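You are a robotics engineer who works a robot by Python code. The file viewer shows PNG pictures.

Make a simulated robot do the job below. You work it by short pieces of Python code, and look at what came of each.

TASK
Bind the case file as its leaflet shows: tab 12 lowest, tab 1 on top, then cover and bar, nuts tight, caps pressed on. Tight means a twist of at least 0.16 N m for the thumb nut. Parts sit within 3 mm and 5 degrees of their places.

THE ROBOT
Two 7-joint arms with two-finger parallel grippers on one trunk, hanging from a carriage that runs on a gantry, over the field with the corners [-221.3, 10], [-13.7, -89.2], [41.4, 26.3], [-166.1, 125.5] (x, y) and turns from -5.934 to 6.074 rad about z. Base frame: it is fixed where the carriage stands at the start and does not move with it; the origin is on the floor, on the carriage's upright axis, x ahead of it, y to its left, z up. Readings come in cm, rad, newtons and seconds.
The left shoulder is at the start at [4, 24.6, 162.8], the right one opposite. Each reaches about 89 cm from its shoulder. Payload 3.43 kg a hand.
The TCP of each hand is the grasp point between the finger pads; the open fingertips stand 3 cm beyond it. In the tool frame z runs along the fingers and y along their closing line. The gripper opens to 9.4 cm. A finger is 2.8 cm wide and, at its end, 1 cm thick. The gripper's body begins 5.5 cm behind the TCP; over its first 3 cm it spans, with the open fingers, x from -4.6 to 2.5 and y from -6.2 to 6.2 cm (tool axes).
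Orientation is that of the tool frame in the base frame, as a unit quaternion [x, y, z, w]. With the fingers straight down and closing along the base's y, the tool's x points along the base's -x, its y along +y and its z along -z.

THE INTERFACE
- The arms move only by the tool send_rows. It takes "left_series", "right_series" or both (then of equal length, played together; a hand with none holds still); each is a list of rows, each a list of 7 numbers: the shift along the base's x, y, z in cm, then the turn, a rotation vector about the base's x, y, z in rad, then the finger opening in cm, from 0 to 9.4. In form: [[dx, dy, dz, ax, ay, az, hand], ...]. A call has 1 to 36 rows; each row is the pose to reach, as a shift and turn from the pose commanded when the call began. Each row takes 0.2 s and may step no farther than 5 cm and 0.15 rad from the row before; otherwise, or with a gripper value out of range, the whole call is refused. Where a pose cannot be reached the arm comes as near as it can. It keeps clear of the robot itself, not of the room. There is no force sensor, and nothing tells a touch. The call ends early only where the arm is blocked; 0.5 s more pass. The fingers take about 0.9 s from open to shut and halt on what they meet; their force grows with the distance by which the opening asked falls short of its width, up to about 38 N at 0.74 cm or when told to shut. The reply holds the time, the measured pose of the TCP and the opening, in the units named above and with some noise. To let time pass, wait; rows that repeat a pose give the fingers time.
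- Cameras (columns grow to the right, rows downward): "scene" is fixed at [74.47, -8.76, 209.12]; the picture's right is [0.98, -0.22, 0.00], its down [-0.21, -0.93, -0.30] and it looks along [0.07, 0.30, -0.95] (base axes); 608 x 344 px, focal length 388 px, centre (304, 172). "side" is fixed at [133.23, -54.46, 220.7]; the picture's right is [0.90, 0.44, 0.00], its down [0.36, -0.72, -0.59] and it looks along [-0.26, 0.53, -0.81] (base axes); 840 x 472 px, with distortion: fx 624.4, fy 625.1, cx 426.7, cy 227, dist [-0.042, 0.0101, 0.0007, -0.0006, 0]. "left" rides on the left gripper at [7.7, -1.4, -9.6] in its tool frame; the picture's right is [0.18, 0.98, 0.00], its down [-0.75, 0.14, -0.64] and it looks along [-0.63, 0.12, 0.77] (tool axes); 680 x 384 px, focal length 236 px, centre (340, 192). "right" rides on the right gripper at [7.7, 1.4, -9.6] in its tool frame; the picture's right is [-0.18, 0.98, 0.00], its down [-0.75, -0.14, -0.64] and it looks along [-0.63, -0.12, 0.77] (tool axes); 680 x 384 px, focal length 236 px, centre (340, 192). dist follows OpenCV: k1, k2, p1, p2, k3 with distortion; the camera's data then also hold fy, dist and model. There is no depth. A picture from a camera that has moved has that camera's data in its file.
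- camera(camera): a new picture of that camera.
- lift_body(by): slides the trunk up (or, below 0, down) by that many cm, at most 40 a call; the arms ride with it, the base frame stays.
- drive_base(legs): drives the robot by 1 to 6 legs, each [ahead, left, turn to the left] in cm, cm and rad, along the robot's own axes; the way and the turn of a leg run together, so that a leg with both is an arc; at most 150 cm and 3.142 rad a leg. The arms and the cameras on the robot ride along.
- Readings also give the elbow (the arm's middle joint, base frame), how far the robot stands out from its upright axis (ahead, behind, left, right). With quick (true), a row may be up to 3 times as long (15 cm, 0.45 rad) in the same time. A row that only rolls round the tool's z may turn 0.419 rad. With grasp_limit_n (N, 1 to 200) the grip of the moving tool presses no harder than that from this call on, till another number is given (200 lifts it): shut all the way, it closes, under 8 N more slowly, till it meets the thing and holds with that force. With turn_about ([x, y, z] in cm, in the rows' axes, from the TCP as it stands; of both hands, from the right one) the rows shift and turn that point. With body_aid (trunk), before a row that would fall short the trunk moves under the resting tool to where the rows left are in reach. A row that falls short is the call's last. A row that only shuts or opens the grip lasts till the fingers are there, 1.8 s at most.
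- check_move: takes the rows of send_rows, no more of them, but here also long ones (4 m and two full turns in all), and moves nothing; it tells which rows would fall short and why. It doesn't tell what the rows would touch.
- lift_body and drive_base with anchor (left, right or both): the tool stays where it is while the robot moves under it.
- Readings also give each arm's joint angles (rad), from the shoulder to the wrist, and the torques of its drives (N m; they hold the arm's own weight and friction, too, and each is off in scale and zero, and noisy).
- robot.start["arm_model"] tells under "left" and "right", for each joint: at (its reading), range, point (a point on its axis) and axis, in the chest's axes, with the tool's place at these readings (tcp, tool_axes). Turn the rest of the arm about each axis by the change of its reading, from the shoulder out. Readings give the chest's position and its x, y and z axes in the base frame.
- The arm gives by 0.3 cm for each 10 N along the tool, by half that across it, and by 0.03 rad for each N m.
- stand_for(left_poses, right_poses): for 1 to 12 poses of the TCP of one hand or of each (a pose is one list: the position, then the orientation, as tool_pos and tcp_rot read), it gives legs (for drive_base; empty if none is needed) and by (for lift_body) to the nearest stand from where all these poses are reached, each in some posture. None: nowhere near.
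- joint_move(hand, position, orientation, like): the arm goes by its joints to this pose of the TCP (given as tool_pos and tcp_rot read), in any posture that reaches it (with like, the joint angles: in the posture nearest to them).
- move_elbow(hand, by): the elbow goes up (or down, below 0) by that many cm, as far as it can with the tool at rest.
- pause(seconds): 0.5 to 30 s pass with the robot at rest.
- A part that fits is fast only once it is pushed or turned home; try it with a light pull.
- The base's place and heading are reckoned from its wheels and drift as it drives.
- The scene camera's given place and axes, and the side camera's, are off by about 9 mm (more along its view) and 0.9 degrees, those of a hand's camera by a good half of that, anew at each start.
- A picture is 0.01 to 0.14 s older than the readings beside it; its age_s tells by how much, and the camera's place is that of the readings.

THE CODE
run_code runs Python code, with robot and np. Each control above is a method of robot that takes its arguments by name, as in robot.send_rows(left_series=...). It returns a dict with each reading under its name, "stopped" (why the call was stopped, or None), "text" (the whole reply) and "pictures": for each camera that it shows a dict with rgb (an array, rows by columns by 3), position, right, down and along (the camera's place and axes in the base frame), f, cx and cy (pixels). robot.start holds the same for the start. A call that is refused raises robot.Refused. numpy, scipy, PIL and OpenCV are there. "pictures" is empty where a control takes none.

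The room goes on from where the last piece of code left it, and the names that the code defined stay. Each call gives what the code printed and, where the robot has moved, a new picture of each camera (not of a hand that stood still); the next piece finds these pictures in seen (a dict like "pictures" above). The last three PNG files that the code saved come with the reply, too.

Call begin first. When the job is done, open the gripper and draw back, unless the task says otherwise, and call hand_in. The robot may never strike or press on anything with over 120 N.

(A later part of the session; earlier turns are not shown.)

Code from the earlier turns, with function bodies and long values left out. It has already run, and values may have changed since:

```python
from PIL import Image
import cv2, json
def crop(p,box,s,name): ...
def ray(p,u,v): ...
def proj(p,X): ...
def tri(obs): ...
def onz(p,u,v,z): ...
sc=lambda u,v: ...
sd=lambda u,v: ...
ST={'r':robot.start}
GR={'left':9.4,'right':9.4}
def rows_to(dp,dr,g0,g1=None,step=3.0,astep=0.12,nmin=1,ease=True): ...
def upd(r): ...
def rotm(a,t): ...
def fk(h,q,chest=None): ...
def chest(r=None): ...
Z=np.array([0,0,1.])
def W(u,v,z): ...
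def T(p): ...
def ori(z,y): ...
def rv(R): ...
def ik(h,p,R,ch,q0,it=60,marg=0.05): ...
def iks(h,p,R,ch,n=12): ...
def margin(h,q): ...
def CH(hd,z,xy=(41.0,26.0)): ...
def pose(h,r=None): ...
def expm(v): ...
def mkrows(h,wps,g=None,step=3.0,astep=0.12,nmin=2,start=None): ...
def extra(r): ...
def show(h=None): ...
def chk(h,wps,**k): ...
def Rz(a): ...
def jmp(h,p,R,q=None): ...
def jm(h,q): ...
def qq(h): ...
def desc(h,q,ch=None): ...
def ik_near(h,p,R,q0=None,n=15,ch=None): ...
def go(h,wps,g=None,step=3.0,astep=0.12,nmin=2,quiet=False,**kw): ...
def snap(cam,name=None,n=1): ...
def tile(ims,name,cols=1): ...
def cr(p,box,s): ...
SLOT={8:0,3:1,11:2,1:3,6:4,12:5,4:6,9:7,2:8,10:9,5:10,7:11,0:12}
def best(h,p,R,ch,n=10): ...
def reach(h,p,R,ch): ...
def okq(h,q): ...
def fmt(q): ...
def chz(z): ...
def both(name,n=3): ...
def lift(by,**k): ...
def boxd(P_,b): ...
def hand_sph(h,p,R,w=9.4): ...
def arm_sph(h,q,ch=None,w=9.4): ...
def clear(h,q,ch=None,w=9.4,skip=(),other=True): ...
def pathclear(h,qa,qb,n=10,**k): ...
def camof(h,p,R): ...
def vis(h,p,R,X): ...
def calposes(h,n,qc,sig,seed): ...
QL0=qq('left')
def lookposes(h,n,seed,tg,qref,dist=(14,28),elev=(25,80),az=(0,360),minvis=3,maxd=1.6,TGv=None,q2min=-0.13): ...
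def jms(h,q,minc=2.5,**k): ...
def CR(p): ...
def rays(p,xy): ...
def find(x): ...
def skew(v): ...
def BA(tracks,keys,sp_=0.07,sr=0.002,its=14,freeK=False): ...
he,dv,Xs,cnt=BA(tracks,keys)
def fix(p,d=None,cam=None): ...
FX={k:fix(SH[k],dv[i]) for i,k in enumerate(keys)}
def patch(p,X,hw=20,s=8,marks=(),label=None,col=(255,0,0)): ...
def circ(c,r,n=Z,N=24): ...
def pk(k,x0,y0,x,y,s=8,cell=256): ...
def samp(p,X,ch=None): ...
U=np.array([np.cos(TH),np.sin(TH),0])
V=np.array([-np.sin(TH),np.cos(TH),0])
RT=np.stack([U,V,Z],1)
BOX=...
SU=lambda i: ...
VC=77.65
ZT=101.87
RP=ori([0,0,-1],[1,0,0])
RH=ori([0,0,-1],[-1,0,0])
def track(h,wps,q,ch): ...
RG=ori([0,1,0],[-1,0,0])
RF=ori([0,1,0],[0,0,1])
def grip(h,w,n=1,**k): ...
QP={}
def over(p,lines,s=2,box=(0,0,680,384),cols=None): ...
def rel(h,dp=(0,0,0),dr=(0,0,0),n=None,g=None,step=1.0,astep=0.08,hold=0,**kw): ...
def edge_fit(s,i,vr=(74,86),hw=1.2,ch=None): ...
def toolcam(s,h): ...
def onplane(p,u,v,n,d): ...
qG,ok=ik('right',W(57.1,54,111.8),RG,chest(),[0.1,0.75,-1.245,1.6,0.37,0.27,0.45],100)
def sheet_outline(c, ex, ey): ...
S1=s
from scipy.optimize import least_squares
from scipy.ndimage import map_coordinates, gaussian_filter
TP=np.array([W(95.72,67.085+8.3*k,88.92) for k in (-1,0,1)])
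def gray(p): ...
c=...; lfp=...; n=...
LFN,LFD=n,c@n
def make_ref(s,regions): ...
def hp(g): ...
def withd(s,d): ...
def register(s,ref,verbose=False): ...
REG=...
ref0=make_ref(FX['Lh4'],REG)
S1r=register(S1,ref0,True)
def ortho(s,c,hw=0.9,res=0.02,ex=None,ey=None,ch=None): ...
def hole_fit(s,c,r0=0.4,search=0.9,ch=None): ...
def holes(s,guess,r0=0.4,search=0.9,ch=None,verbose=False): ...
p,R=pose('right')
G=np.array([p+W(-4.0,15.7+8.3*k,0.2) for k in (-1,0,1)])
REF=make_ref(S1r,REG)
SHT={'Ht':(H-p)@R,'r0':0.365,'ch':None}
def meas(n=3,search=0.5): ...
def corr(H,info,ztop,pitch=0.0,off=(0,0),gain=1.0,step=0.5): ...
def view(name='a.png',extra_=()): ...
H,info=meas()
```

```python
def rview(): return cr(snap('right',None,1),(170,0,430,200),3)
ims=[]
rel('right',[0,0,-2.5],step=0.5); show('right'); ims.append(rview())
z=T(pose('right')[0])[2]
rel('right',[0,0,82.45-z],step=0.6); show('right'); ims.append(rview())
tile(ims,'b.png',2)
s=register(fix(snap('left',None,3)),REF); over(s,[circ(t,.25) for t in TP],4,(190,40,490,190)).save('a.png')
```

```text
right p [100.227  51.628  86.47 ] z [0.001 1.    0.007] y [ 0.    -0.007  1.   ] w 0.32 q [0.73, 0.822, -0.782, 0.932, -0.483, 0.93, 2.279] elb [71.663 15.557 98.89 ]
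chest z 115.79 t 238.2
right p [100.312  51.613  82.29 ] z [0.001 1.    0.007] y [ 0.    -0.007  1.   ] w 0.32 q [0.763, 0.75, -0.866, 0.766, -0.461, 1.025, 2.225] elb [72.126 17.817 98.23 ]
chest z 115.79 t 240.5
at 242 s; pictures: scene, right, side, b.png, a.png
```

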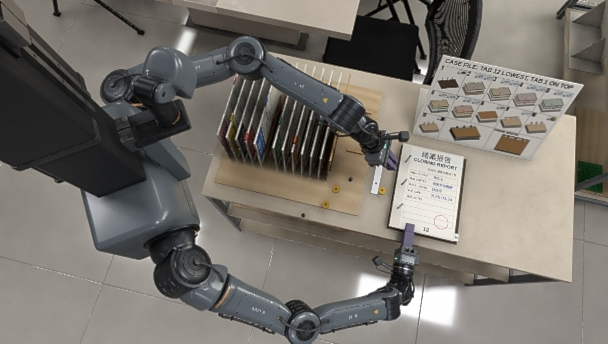

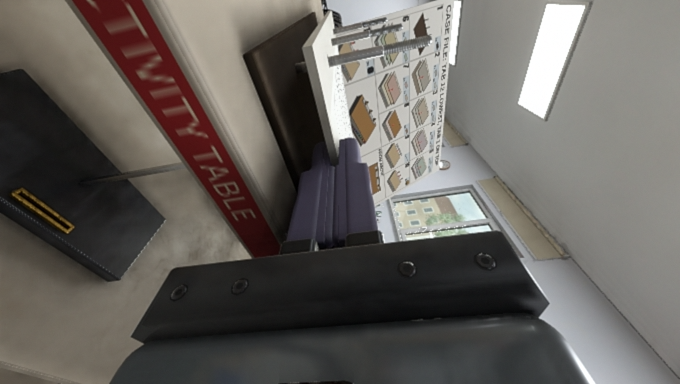

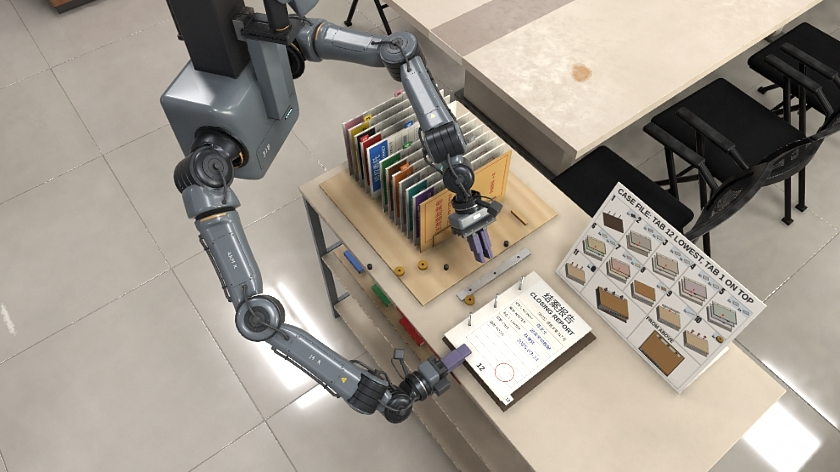

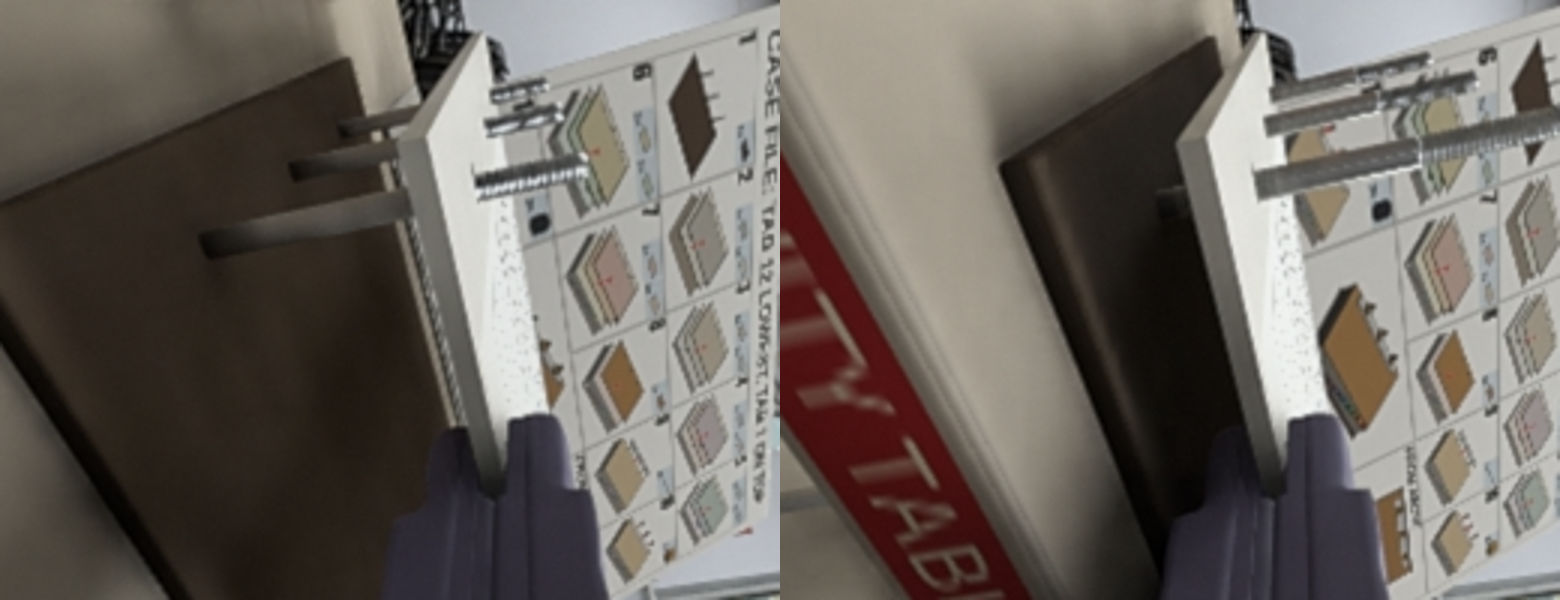

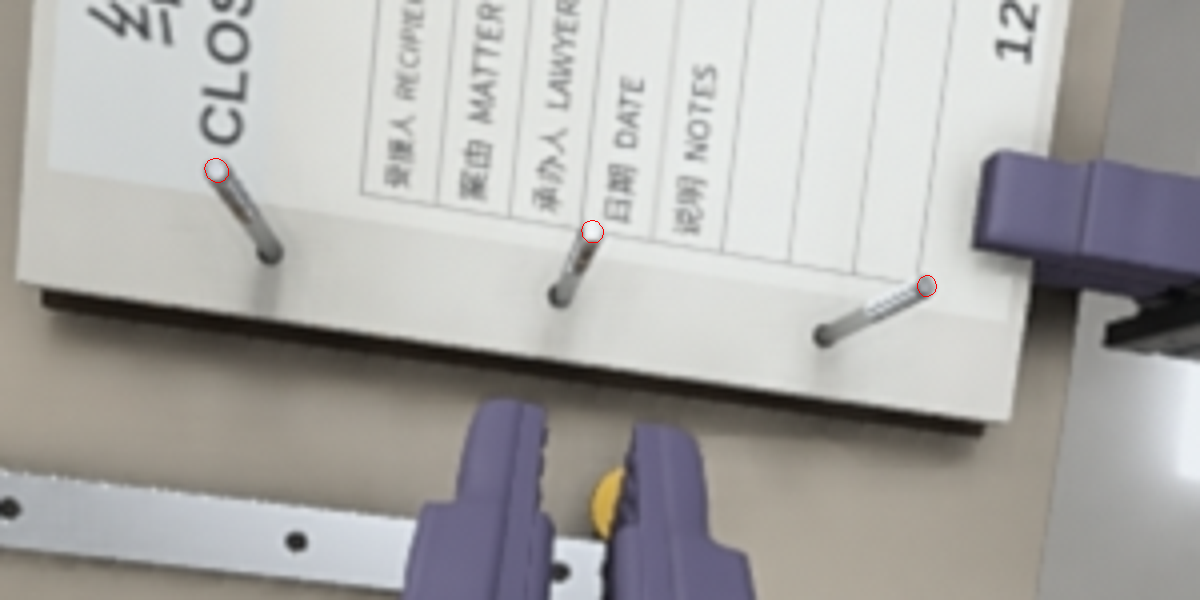

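```python
print(grip('right',0.9)); a=rview()
rel('right',[0,-1.6,0],step=0.5); b=rview()
rel('right',[0,-3.4,0],step=0.6); c=rview(); show('right')
tile([a,b,c],'b.png',2)
s=register(fix(snap('left',None,3)),REF); over(s,[circ(t,.25) for t in TP],4,(190,40,490,190)).save('a.png')
```

```text
0.88
right p [100.313  46.617  82.27 ] z [0.001 1.    0.007] y [ 0.    -0.007  1.   ] w 0.87 q [0.703, 0.833, -0.829, 0.801, -0.485, 1.082, 2.213] elb [71.653 14.766 98.52 ]
chest z 115.79 t 247.1
at 248 s; pictures: scene, right, side, b.png, a.png
```

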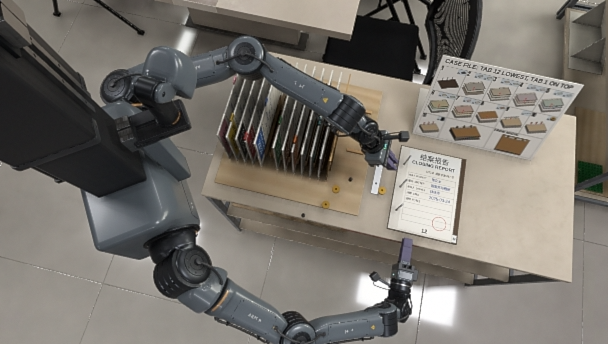

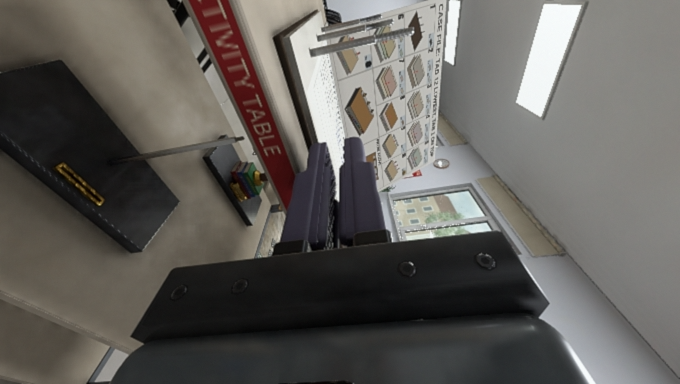

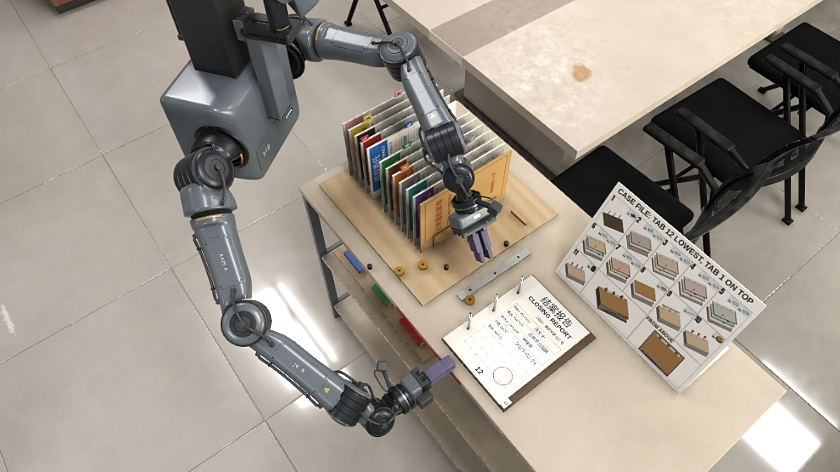

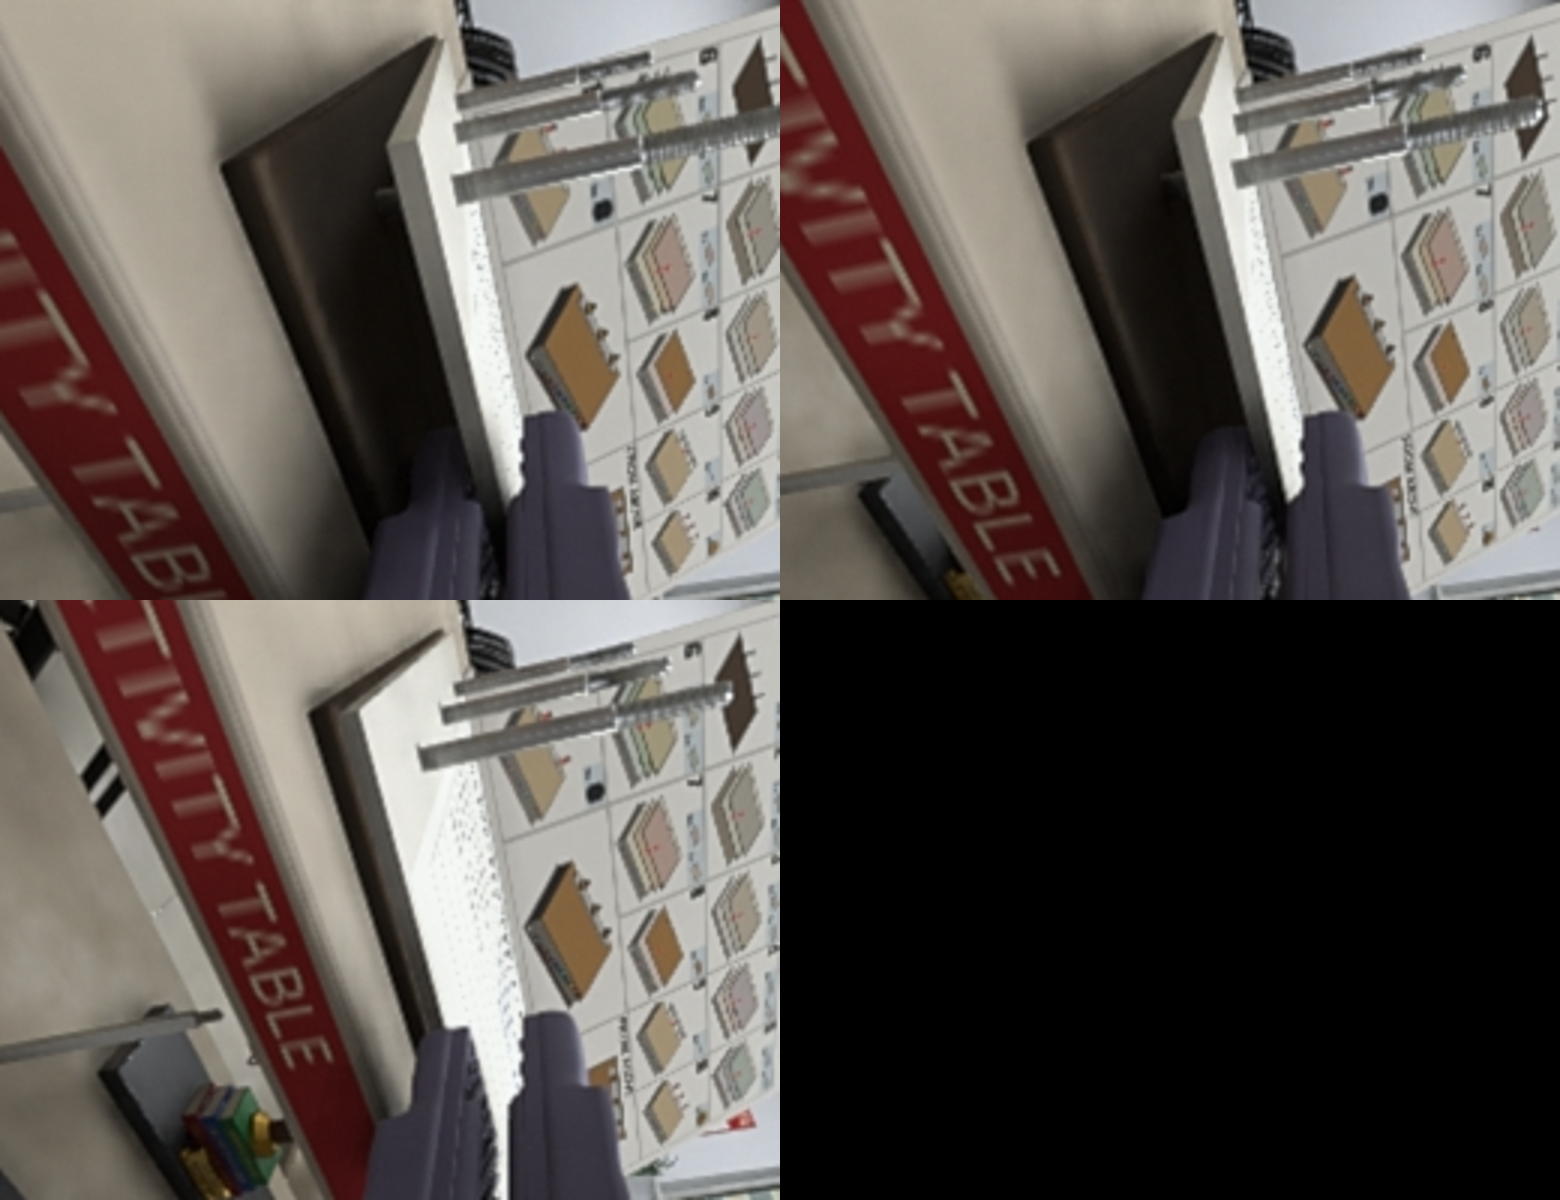

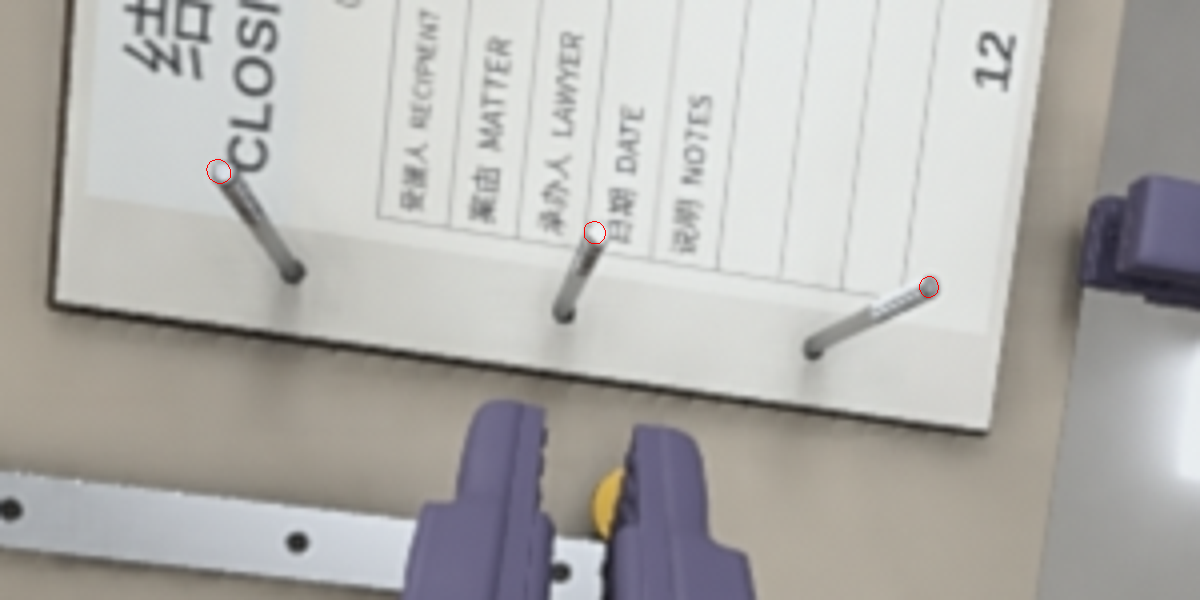

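```python
class Halt(Exception): pass
def need(c,msg):
    if not c: raise Halt(msg)
def tochest(z):
    d=z-ST['r']['chest position'][2]
    while abs(d)>0.05:
        b=np.clip(d,-35,35); r=lift(b); need(not r.get('stopped'),'lift stopped'); d-=b
HT0=SHT['Ht'].copy()
def pick(n):
    i=SLOT[n]; dl={6:1.9,7:-1.9}.get(n,0.0); ST['dl']=dl
    tochest(146.3)
    q,ok=ik('left',W(SU(i),VC+dl,109),RP,chest(),QP[i],100); need(ok,'ik')
    if abs(GR['left']-1.2)>0.01: grip('left',1.2)
    need(jms('left',q,w=1.2,minc=2.0),'left path')
    p,R=pose('left'); rel('left',np.array([SU(i),VC+dl,106.5])-T(p),T(rv(RP@R.T))); need(ST['ok'],'move')
    s=fix(snap('left',None,2)); e=edge_fit(s,i,vr=(74,90)) if n else None; print('edge',e)
    if n: need(e is not None and abs(e[0])<0.45,'edge not found')
    du=e[0] if n else ST.get('cover_du',0)
    p,R=pose('left'); d=np.array([SU(i)+du,VC+dl,102.55])-T(p)
    rel('left',[d[0],d[1],-0.8],n=3); rel('left',[0,0,d[2]+0.8],step=0.7); need(ST['ok'],'descent')
    ST['im_pick']=cr(snap('left'),(240,60,440,260),2.5)
    w=grip('left',0); p,R=pose('left'); print('grip',w,T(p)); need(0.15<w<0.5,'grip width')
    ST['sheetL']=R.T@(W(T(p)[0],VC,ZT)-p)     # middle of the top edge, in the tool frame
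    rel('left',[0,0,3],step=0.5); need(ST['ok'],'lift')
    tochest(162.3)
    rel('left',[0,0,127-T(pose('left')[0])[2]],step=1); need(ST['ok'],'lift2')
    ho=W(57,76-dl,127)
    go('left',(ho,RP),step=2); need(ST['ok'],'carry')
    go('left',[(ho,Rz(-90)@RP),(ho,Rz(-180)@RP)],astep=0.11); need(ST['ok'],'spin')
    p,R=pose('left'); rel('left',T(ho-p),T(rv(RH@R.T))); show('left'); need(0.15<ST['r']['left_width']<0.5,'lost')
def handover():
    BOX['held']=([56,61,105],[58,91,128])
    if GR['right']<1.7: grip('right',2.0)
    q,ok=ik('right',W(57,54,111.5),RG,chest(),qG,100); ok=ok and jms('right',q,w=2); del BOX['held']; need(ok,'right path')
    pl,Rl=pose('left'); c=pl+Rl@ST['sheetL']; tgt=c+(14.85+0.72)*Rl[:,0]+14.8*Rl[:,2]
    s=fix(snap('right')); ST['im_ho']=over(s,[sheet_outline(c,Rl[:,0],Rl[:,2])],2,(240,0,440,250))
    p,R=pose('right'); d=T(tgt-p); print('handover d',d); need(abs(d[0])<0.8 and abs(d[2])<1,'handover offset')
    rel('right',[d[0],2,d[2]],n=4); rel('right',[0,d[1]-2,0],step=1); need(ST['ok'],'approach')
    w=grip('right',0); print('right grip',w); need(0.15<w<0.5,'right grip width')
    grip('left',2.0); rel('left',[0,0,6.5],step=2); need(ST['ok'],'left away')
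    rel('right',[0,0,0],[0,np.pi/2,0],astep=0.12); need(ST['ok'],'roll')
    ST['im_flat']=cr(snap('right'),(240,0,440,250),2)
def bring():
    cz=ST['r']['chest position'][2]
    go('right',[(W(80,52,120),RF),(W(102.9,51.4,cz-23.7),RF)],step=2.5); need(ST['ok'],'carry right')
    p,R=pose('right'); rel('right',[0,0,0],T(rv(expm(U*0.007)@RF@R.T)))
    BOX['held']=([96,52,cz-24.7],[119,82,cz-22.7]); grip('left',1.2)
    ok=jms('left',QL0,w=1.2); del BOX['held']; need(ok,'left look path')
    tochest(116); need(0.15<ST['r']['right_width']<0.5,'lost')
    SHT['Ht']=HT0.copy(); H,info=meas(4,1.0); p,R=pose('right'); SHT['Ht']=(H-p)@R; print('in tool',SHT['Ht'][1])
    ST['im_posts']=over(ST['s'],[circ(t,.25) for t in TP]+[circ(h,.36) for h in H],4,(190,10,490,140)); return H,info
def sheet_imgs():
    tile([ST['im_pick'],ST['im_ho'],ST['im_flat']],'a.png',3); ST['im_posts'].save('b.png')
try:
    pick(11); handover(); H,info=bring(); sheet_imgs()
except Halt as e: print('HALT',e); show()
```

```text
edge (-0.14000000000000057, 0.3999999999999986, 12, 3.8110739328309505e-19)
grip 0.35 [ 42.133  77.376 102.56 ]
left p [ 57.01   75.919 126.92 ] z [ 0.003  0.001 -1.   ] y [-1.     0.006 -0.003] w 0.35 q [1.871, 0.267, -2.274, 1.785, -0.908, 0.159, -2.311] elb [ 36.861  88.035 170.52 ]
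chest z 162.48 t 274.6
handover d [ 0.022  6.153 -0.202]
right grip 0.33
reg (32, 33, 0.13) du [2.166 2.239 2.311] dv -0.101 top z [92.457 92.431 92.406] res 0.00 sc [ 78  73 119] r [0.372 0.381 0.372]
in tool [ 4.839 -0.065 15.787]
at 304 s; pictures: scene, right, left, side, a.png, b.png
```

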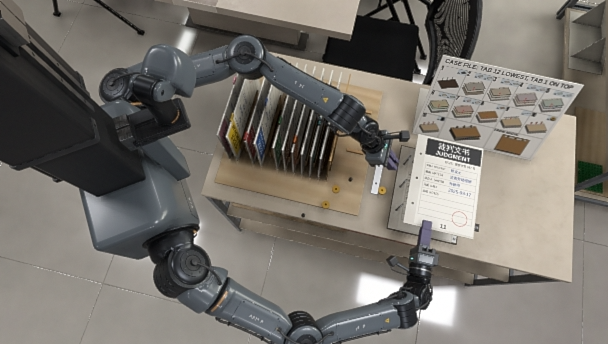

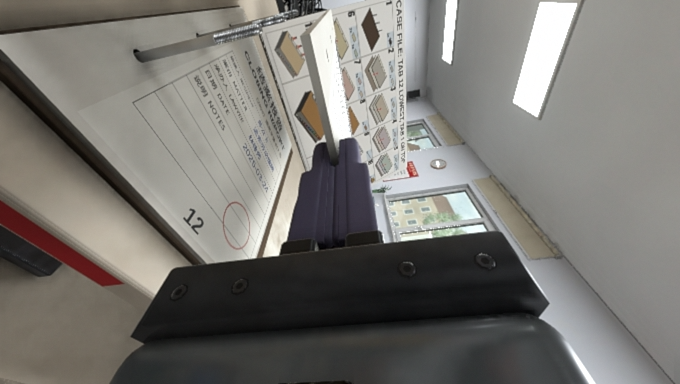

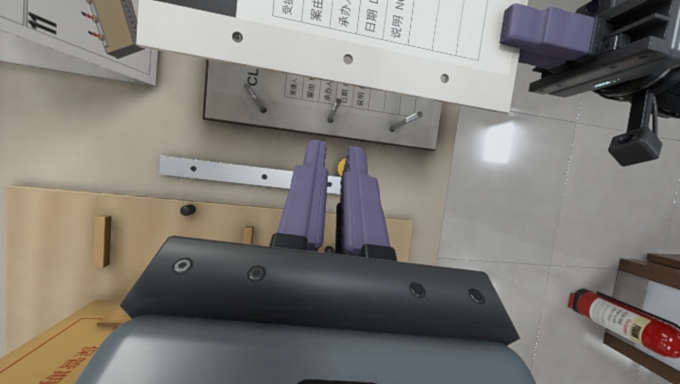

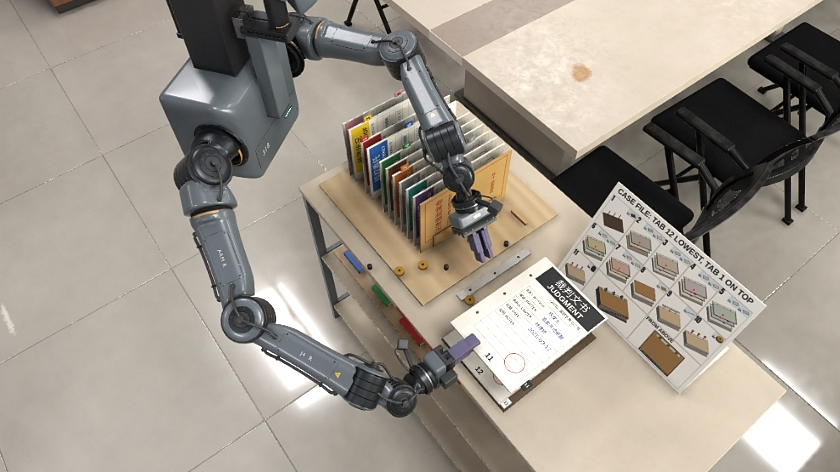

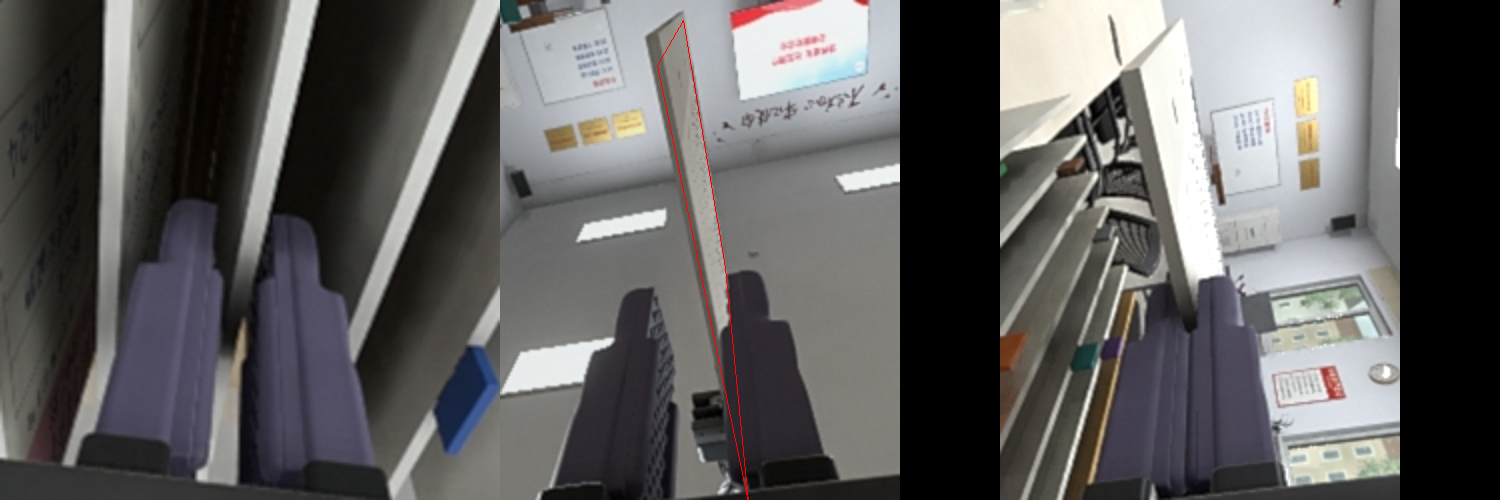

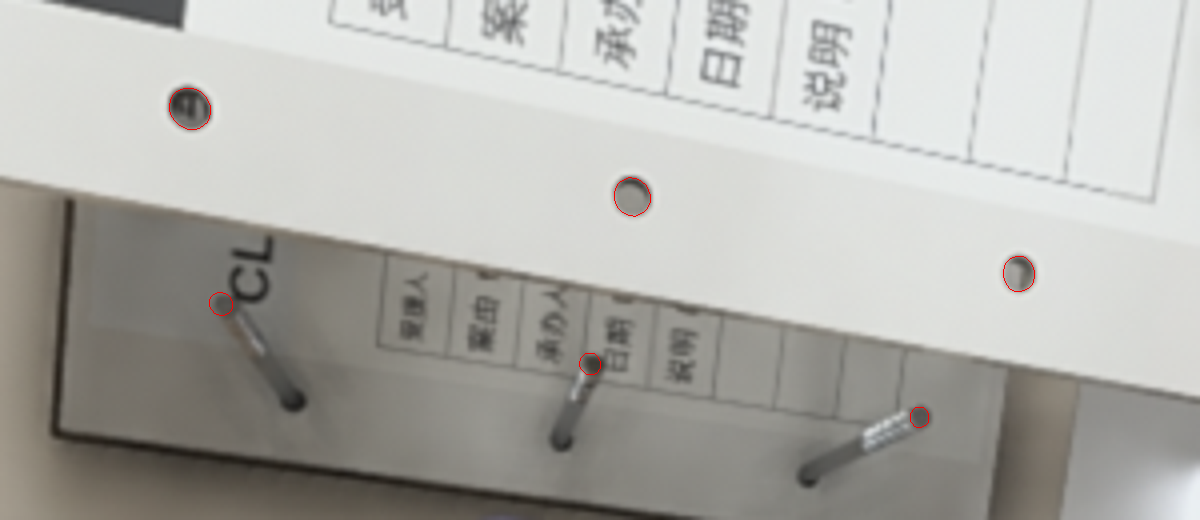

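```python
def err(H): 
    e=T(H)-T(TP); return np.hypot(e[:,0],e[:,1]).max()
def thread(H,info,th=0.4,tol=0.07):
    zt=88.92+th
    corr(H,info,zt+1.4); need(ST['ok'],'move'); H,info=meas()
    corr(H,info,zt+0.7); H,info=meas()
    for k in range(4):
        if err(H)<tol+0.02*k: break
        corr(H,info,zt+1.1,gain=0.8); H,info=meas()
        corr(H,info,zt+0.6,gain=0.8); H,info=meas()
    need(err(H)<0.14,'not aligned')
    e=(T(H)-T(TP))[1]; z0=T(H)[1,2]
    rel('right',[-0.6*e[0],-0.6*e[1],zt-0.28-z0],n=5,hold=1); H,info=meas(); view('c.png')
    need(T(H)[:,2].max()<zt-0.1 and abs(info['pitch'])<0.012,'did not go over the tips')
    return H,info
def laydown(ztop_stack,th=0.4):
    z=T(pose('right')[0])[2]; rel('right',[0,0,ztop_stack+1.9-z],step=0.6); need(ST['ok'],'down'); show('right'); a=rview()
    grip('right',th+0.5); rel('right',[0,-1.6,0],step=0.5); rel('right',[0,-3.6,0],step=0.6); need(ST['ok'],'retreat'); b=rview()
    s=register(fix(snap('left',None,3)),REF); ST['s_after']=s
    tile([a,b],'a.png',2); over(s,[circ(t,.25) for t in TP],4,(190,40,490,170)).save('b.png')
STK=80.85
try:
    H,info=thread(H,info); laydown(STK); STK+=0.4
except Halt as e: print('HALT',e); show()
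```

```text
reg (32, 33, 0.11) du [-0.01  -0.003  0.005] dv 0.056 top z [90.733 90.705 90.677] res 0.04 sc [70 62 86] r [0.373 0.384 0.374]
reg (32, 33, 0.11) du [-0.061 -0.053 -0.046] dv -0.069 top z [90.059 90.037 90.015] res 0.04 sc [81 61 95] r [0.372 0.385 0.371]
reg (32, 33, 0.11) du [ 0.07   0.035 -0.   ] dv -0.002 top z [90.429 90.452 90.475] res 0.04 sc [79 77 99] r [0.371 0.375 0.372]
reg (33, 33, 0.11) du [ 0.012 -0.025 -0.061] dv -0.041 top z [89.843 89.867 89.89 ] res 0.06 sc [82 48 91] r [0.369 0.377 0.372]
reg (33, 33, 0.11) du [ 0.045 -0.014 -0.072] dv -0.044 top z [89.041 89.122 89.204] res 0.08 sc [84 26 63] r [0.369 0.387 0.381]
right p [100.755  51.404  82.81 ] z [-0.008  1.     0.002] y [-0.001 -0.002  1.   ] w 0.33 q [0.798, 0.738, -0.901, 0.714, -0.476, 1.056, 2.215] elb [72.509 18.709 99.16 ]
chest z 116.32 t 315.4
at 320 s; pictures: scene, right, side, c.png, a.png, b.png
```

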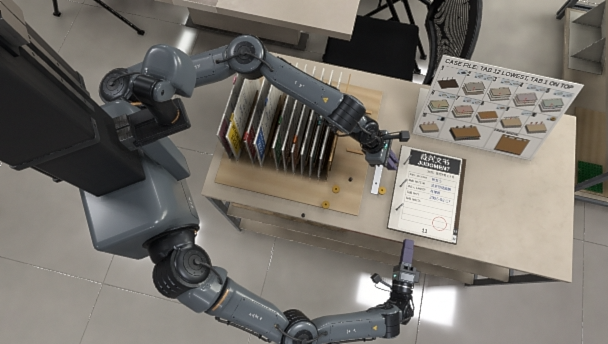

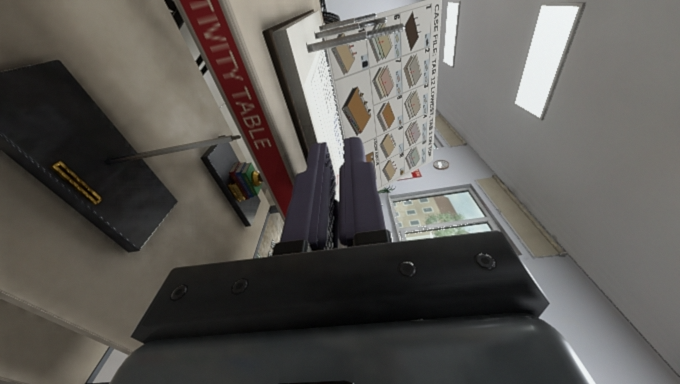

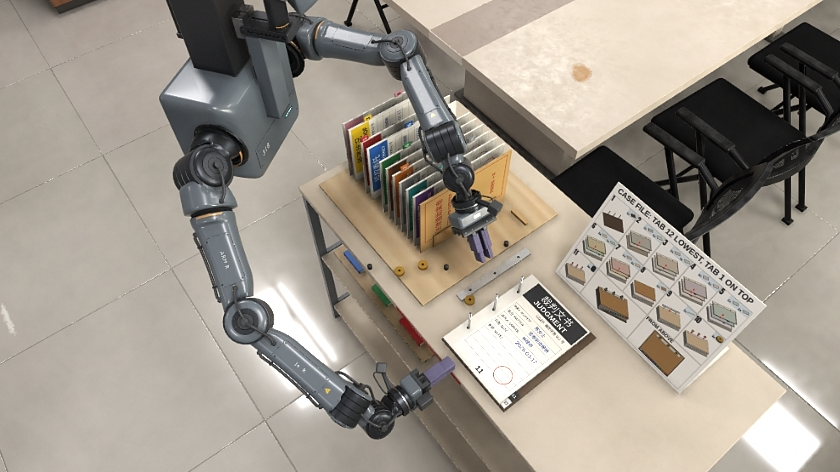

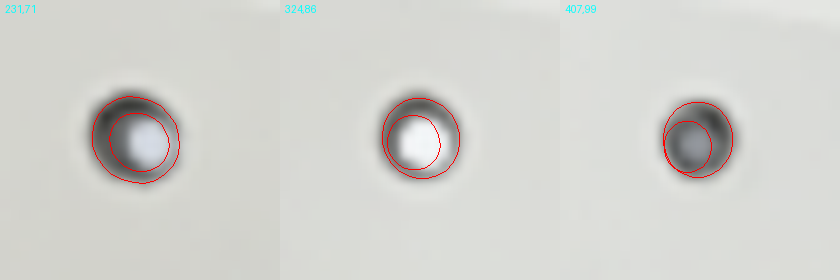

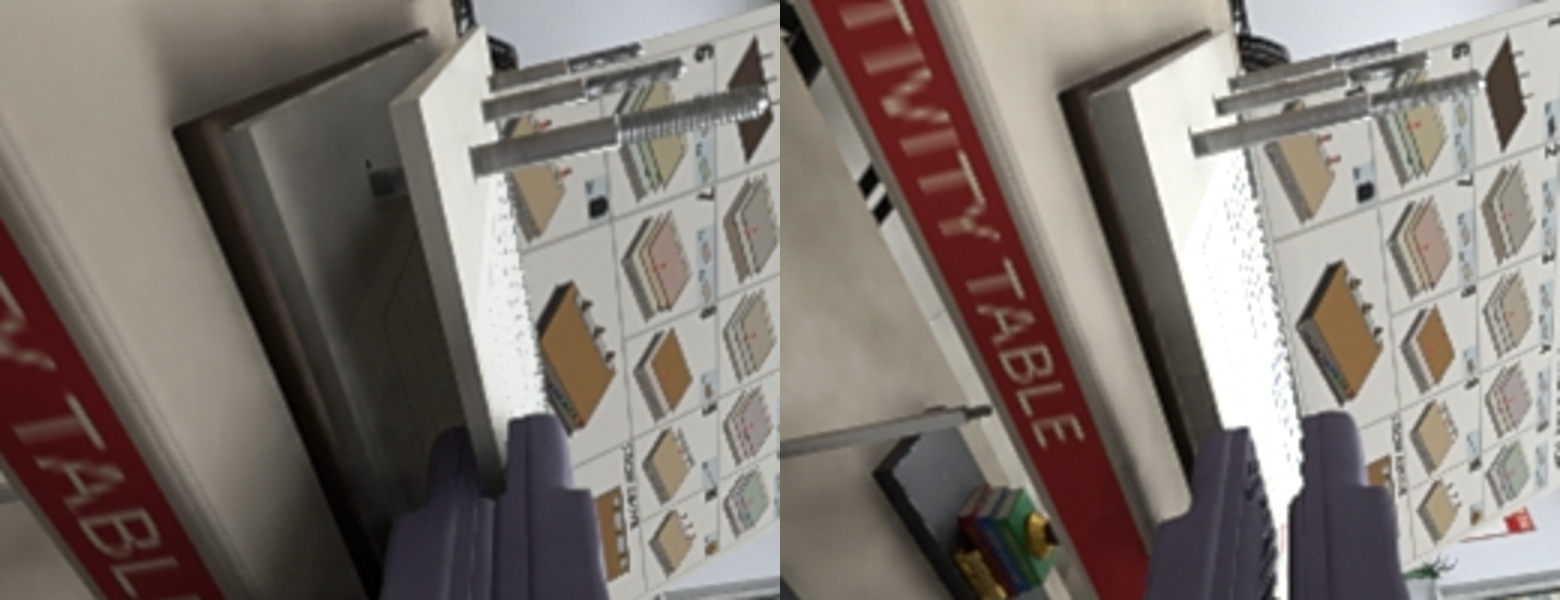

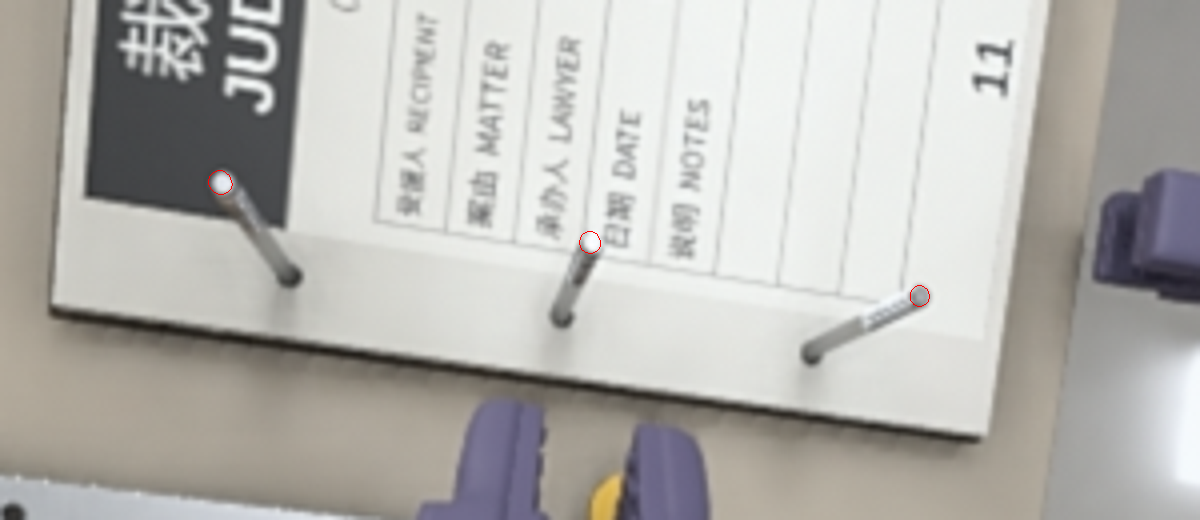

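```python
s=register(fix(snap('left',None,6)),REF,True)
def tipsview(s,hw=9,sc=16): return [patch(s,t,hw,sc,[circ(t,.27),np.array([t-[0,0,1.2],t-[0,0,3]])]) for t in TP[::-1]]
cs=[W(93.75,51.9,80.4),W(93.6,82.15,80.4)]
tile(tipsview(s)+tipsview(S1r)+[patch(x,c,9,16,[c]) for x in (s,S1r) for c in cs],'a.png',3)
```

```text
[-0.066 -0.05   0.054  0.87   0.111 -1.536] (31, 33, 0.1)
at 321 s; pictures: scene, side, a.png
```

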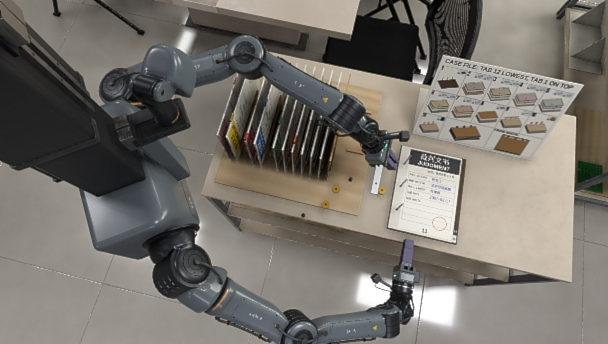

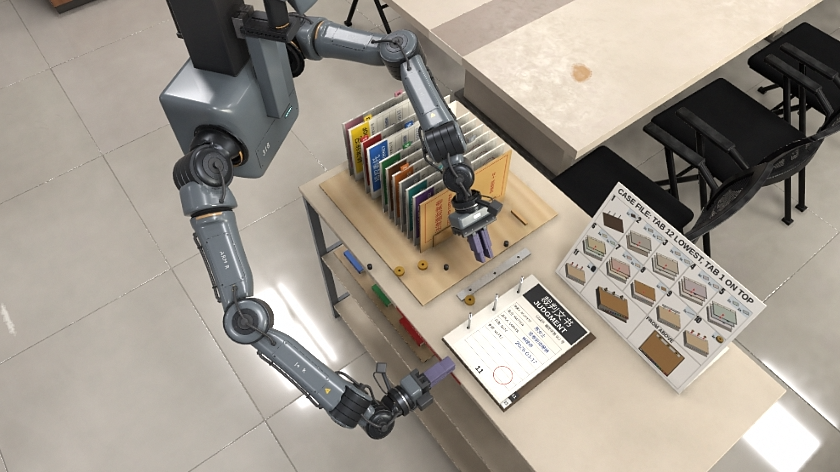

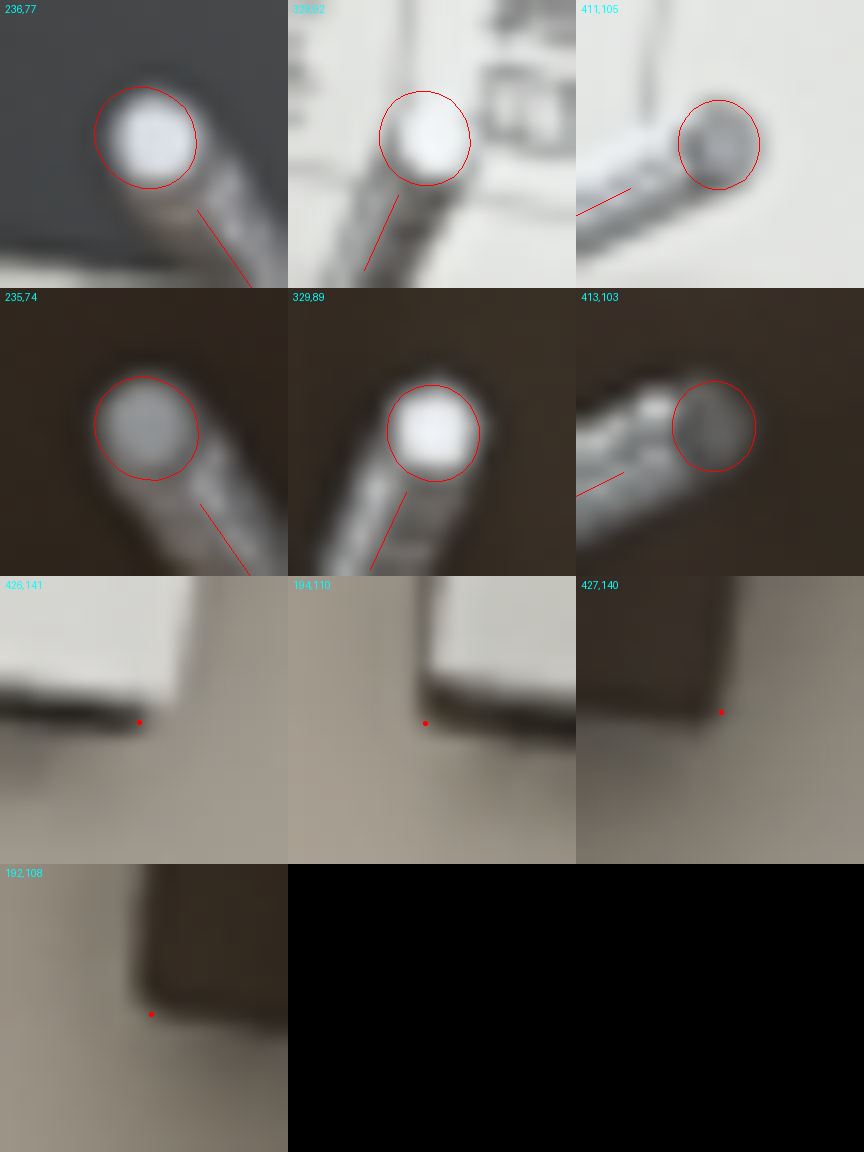

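```python
def gsamp(s,X):
    uv=proj(s,X); return map_coordinates(s['rgb'].astype(np.float32).mean(2),[uv[:,1]-.5,uv[:,0]-.5],order=3,mode='nearest')
def rim(s,u0=93.6,vc=67.0,yaw=0.0):
    pts_=[]
    for dv_ in np.arange(-14,14.1,0.5):
        us_=u0-yaw*dv_+np.arange(-0.6,0.45,0.01); X=np.c_[us_,np.full(len(us_),vc+dv_),np.full(len(us_),80.0)]@RT.T
        uv=proj(s,X[55])
        if 298<uv[0]<372 and uv[1]>136: continue
        g=-np.gradient(gaussian_filter(gsamp(s,X),4,mode='nearest')); pts_.append((dv_,us_[g.argmax()]))
    pts_=np.array(pts_); o=least_squares(lambda z:(z[0]-z[1]*pts_[:,0]-pts_[:,1])/0.03,[u0,0],loss='cauchy'); u0,yaw=o.x
    ends=[]
    for sg in (-1,1):
        vs_=vc+sg*(15.15+np.arange(-0.8,0.8,0.01))
        prof=np.mean([gsamp(s,np.c_[u0-yaw*(vs_-vc)+du_,vs_,np.full(len(vs_),zz)]@RT.T) for du_,zz in ((0,80.25),(0,80.4),(0.05,80.4))],0)
        g=np.gradient(gaussian_filter(prof,6,mode='nearest')); ends.append(vs_[g.argmax()])
    return np.array([u0,np.mean(ends),yaw]),ends[1]-ends[0]
for nm,x in (('S1r',S1r),('Lh4',FX['Lh4']),('Lc0',FX['Lc0']),('flush',ST['s']),('after',ST['s_after']),('now',s)): print(nm,rim(x)[0]*[1,1,1000],rim(x)[1])
```

```text
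S1r [93.648 67.09  -0.15 ] 30.32
Lh4 [93.633 67.08  -0.15 ] 30.340000000000003
Lc0 [93.638 67.125 -0.036] 30.330000000000005
flush [93.642 67.01   0.398] 30.299999999999997
after [93.655 67.04   1.294] 30.320000000000007
now [93.655 67.035  1.262] 30.330000000000005
at 321 s; pictures: none, as the robot has not moved
```

```python
BS={'b':np.array([93.655,67.035,0.0013])}
def setTP(b):
    global TP
    BS['b']=b; u0,vc,yaw=b; TP=np.array([W(u0+2.085-yaw*8.3*k,vc+yaw*2.085+8.3*k,88.92) for k in (-1,0,1)])
def track_base(s):
    b,L=rim(s,*BS['b'])
    if abs(L-30.32)<0.12 and np.abs(b-BS['b'])[:2].max()<0.4: setTP(b); return True
    print('rim doubtful',b,L); return False
def meas(n=3,search=0.5):
    s=register(fix(snap('left',None,n)),REF); need(s['reg'][0]>15,'registration'); track_base(s); p,R=pose('right')
    H,info=holes(s,p+SHT['Ht']@R.T,SHT['r0'],search,SHT['ch']); ST['s']=s; ST['H']=H; info['yaw']-=BS['b'][2]; ST['info']=info
    e=T(H)-T(TP); print('base',BS['b']*[1,1,1e3],'du',e[:,0],'dv %.3f'%e[1,1],'z',T(H)[:,2],'res %.2f'%info['res'],'sc',info['score'].astype(int))
    need(info['res']<0.35,'hole fit')
    return H,info
def cycle(n):
    global STK
    try:
        pick(n); handover(); H,info=bring(); H,info=thread(H,info); laydown(STK); STK+=0.4; track_base(ST['s_after']); print('done',n,'base',BS['b'])
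        a=Image.open('a.png').copy(); b=Image.open('b.png').copy(); c=Image.open('c.png').copy()
        o=Image.new('RGB',(1400,1100)); o.paste(a.resize((1040,400)),(0,0)); o.paste(c,(0,400)); o.paste(b.resize((960,416)),(0,680)); o.paste(ST['im_pick'].resize((360,360)),(1040,0)); o.paste(ST['im_ho'],(1000,400)); 
        import os
        for f in ('a.png','b.png','c.png'): os.remove(f)
        o.save('d.png'); return True
    except Halt as e: print('HALT',e); show(); return False
cycle(10)
```

```text
edge (-0.00999999999999801, 0.3999999999999986, 11, 0.00018181818181814042)
grip 0.37 [ 61.933  77.746 102.71 ]
left p [ 56.917  75.974 127.14 ] z [-0.004  0.005 -1.   ] y [-1.    -0.003  0.004] w 0.36 q [1.887, 0.262, -2.278, 1.794, -0.911, 0.169, -2.292] elb [ 36.761  87.733 170.56 ]
chest z 161.99 t 346.1
handover d [-0.157  6.409 -0.036]
right grip 0.34
base [93.644 67.035  1.278] du [2.788 2.779 2.771] dv 0.207 z [92.277 92.269 92.261] res 0.03 sc [ 70  83 126]
in tool [ 4.285 -0.01  15.735]
base [93.638 67.04   1.246] du [0.145 0.147 0.148] dv -0.011 z [90.862 90.831 90.8  ] res 0.04 sc [ 79  85 152]
base [93.633 67.035  0.57 ] du [-0.14  -0.163 -0.187] dv -0.066 z [89.907 90.014 90.122] res 0.06 sc [ 79 103 149]
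base [93.633 67.045  0.615] du [-0.048 -0.056 -0.064] dv 0.138 z [90.434 90.443 90.452] res 0.00 sc [ 82  72 160]
base [93.633 67.04   0.71 ] du [0.034 0.029 0.025] dv -0.117 z [89.96  89.944 89.927] res 0.04 sc [ 77  68 137]
base [93.632 67.05   0.609] du [-0.078 -0.089 -0.101] dv 0.084 z [90.322 90.332 90.341] res 0.05 sc [ 77  83 147]
base [93.633 67.035  1.357] du [0.087 0.157 0.227] dv 0.040 z [89.899 89.845 89.792] res 0.05 sc [ 85  65 158]
base [93.634 67.04   0.938] du [-0.    -0.003 -0.006] dv -0.092 z [90.488 90.495 90.502] res 0.04 sc [ 75  75 149]
base [93.633 67.03   0.878] du [-0.023 -0.033 -0.043] dv 0.058 z [89.84 89.86 89.88] res 0.01 sc [ 84  50 147]
base [93.634 67.04   0.982] du [0.08 0.06 0.04] dv 0.033 z [88.949 88.959 88.97 ] res 0.02 sc [82 26 72]
right p [100.213  51.588  84.7  ] z [-0.021  0.997  0.076] y [ 0.025 -0.075  0.997] w 0.74 q [0.757, 0.75, -0.813, 0.775, -0.497, 1.07, 2.232] elb [71.907 17.812 98.12 ]
chest z 116.06 t 392.2
rim doubtful [93.586 67.285  0.004] 29.85
done 10 base [93.634 67.04   0.001]
at 397 s; pictures: scene, right, side, d.png
```

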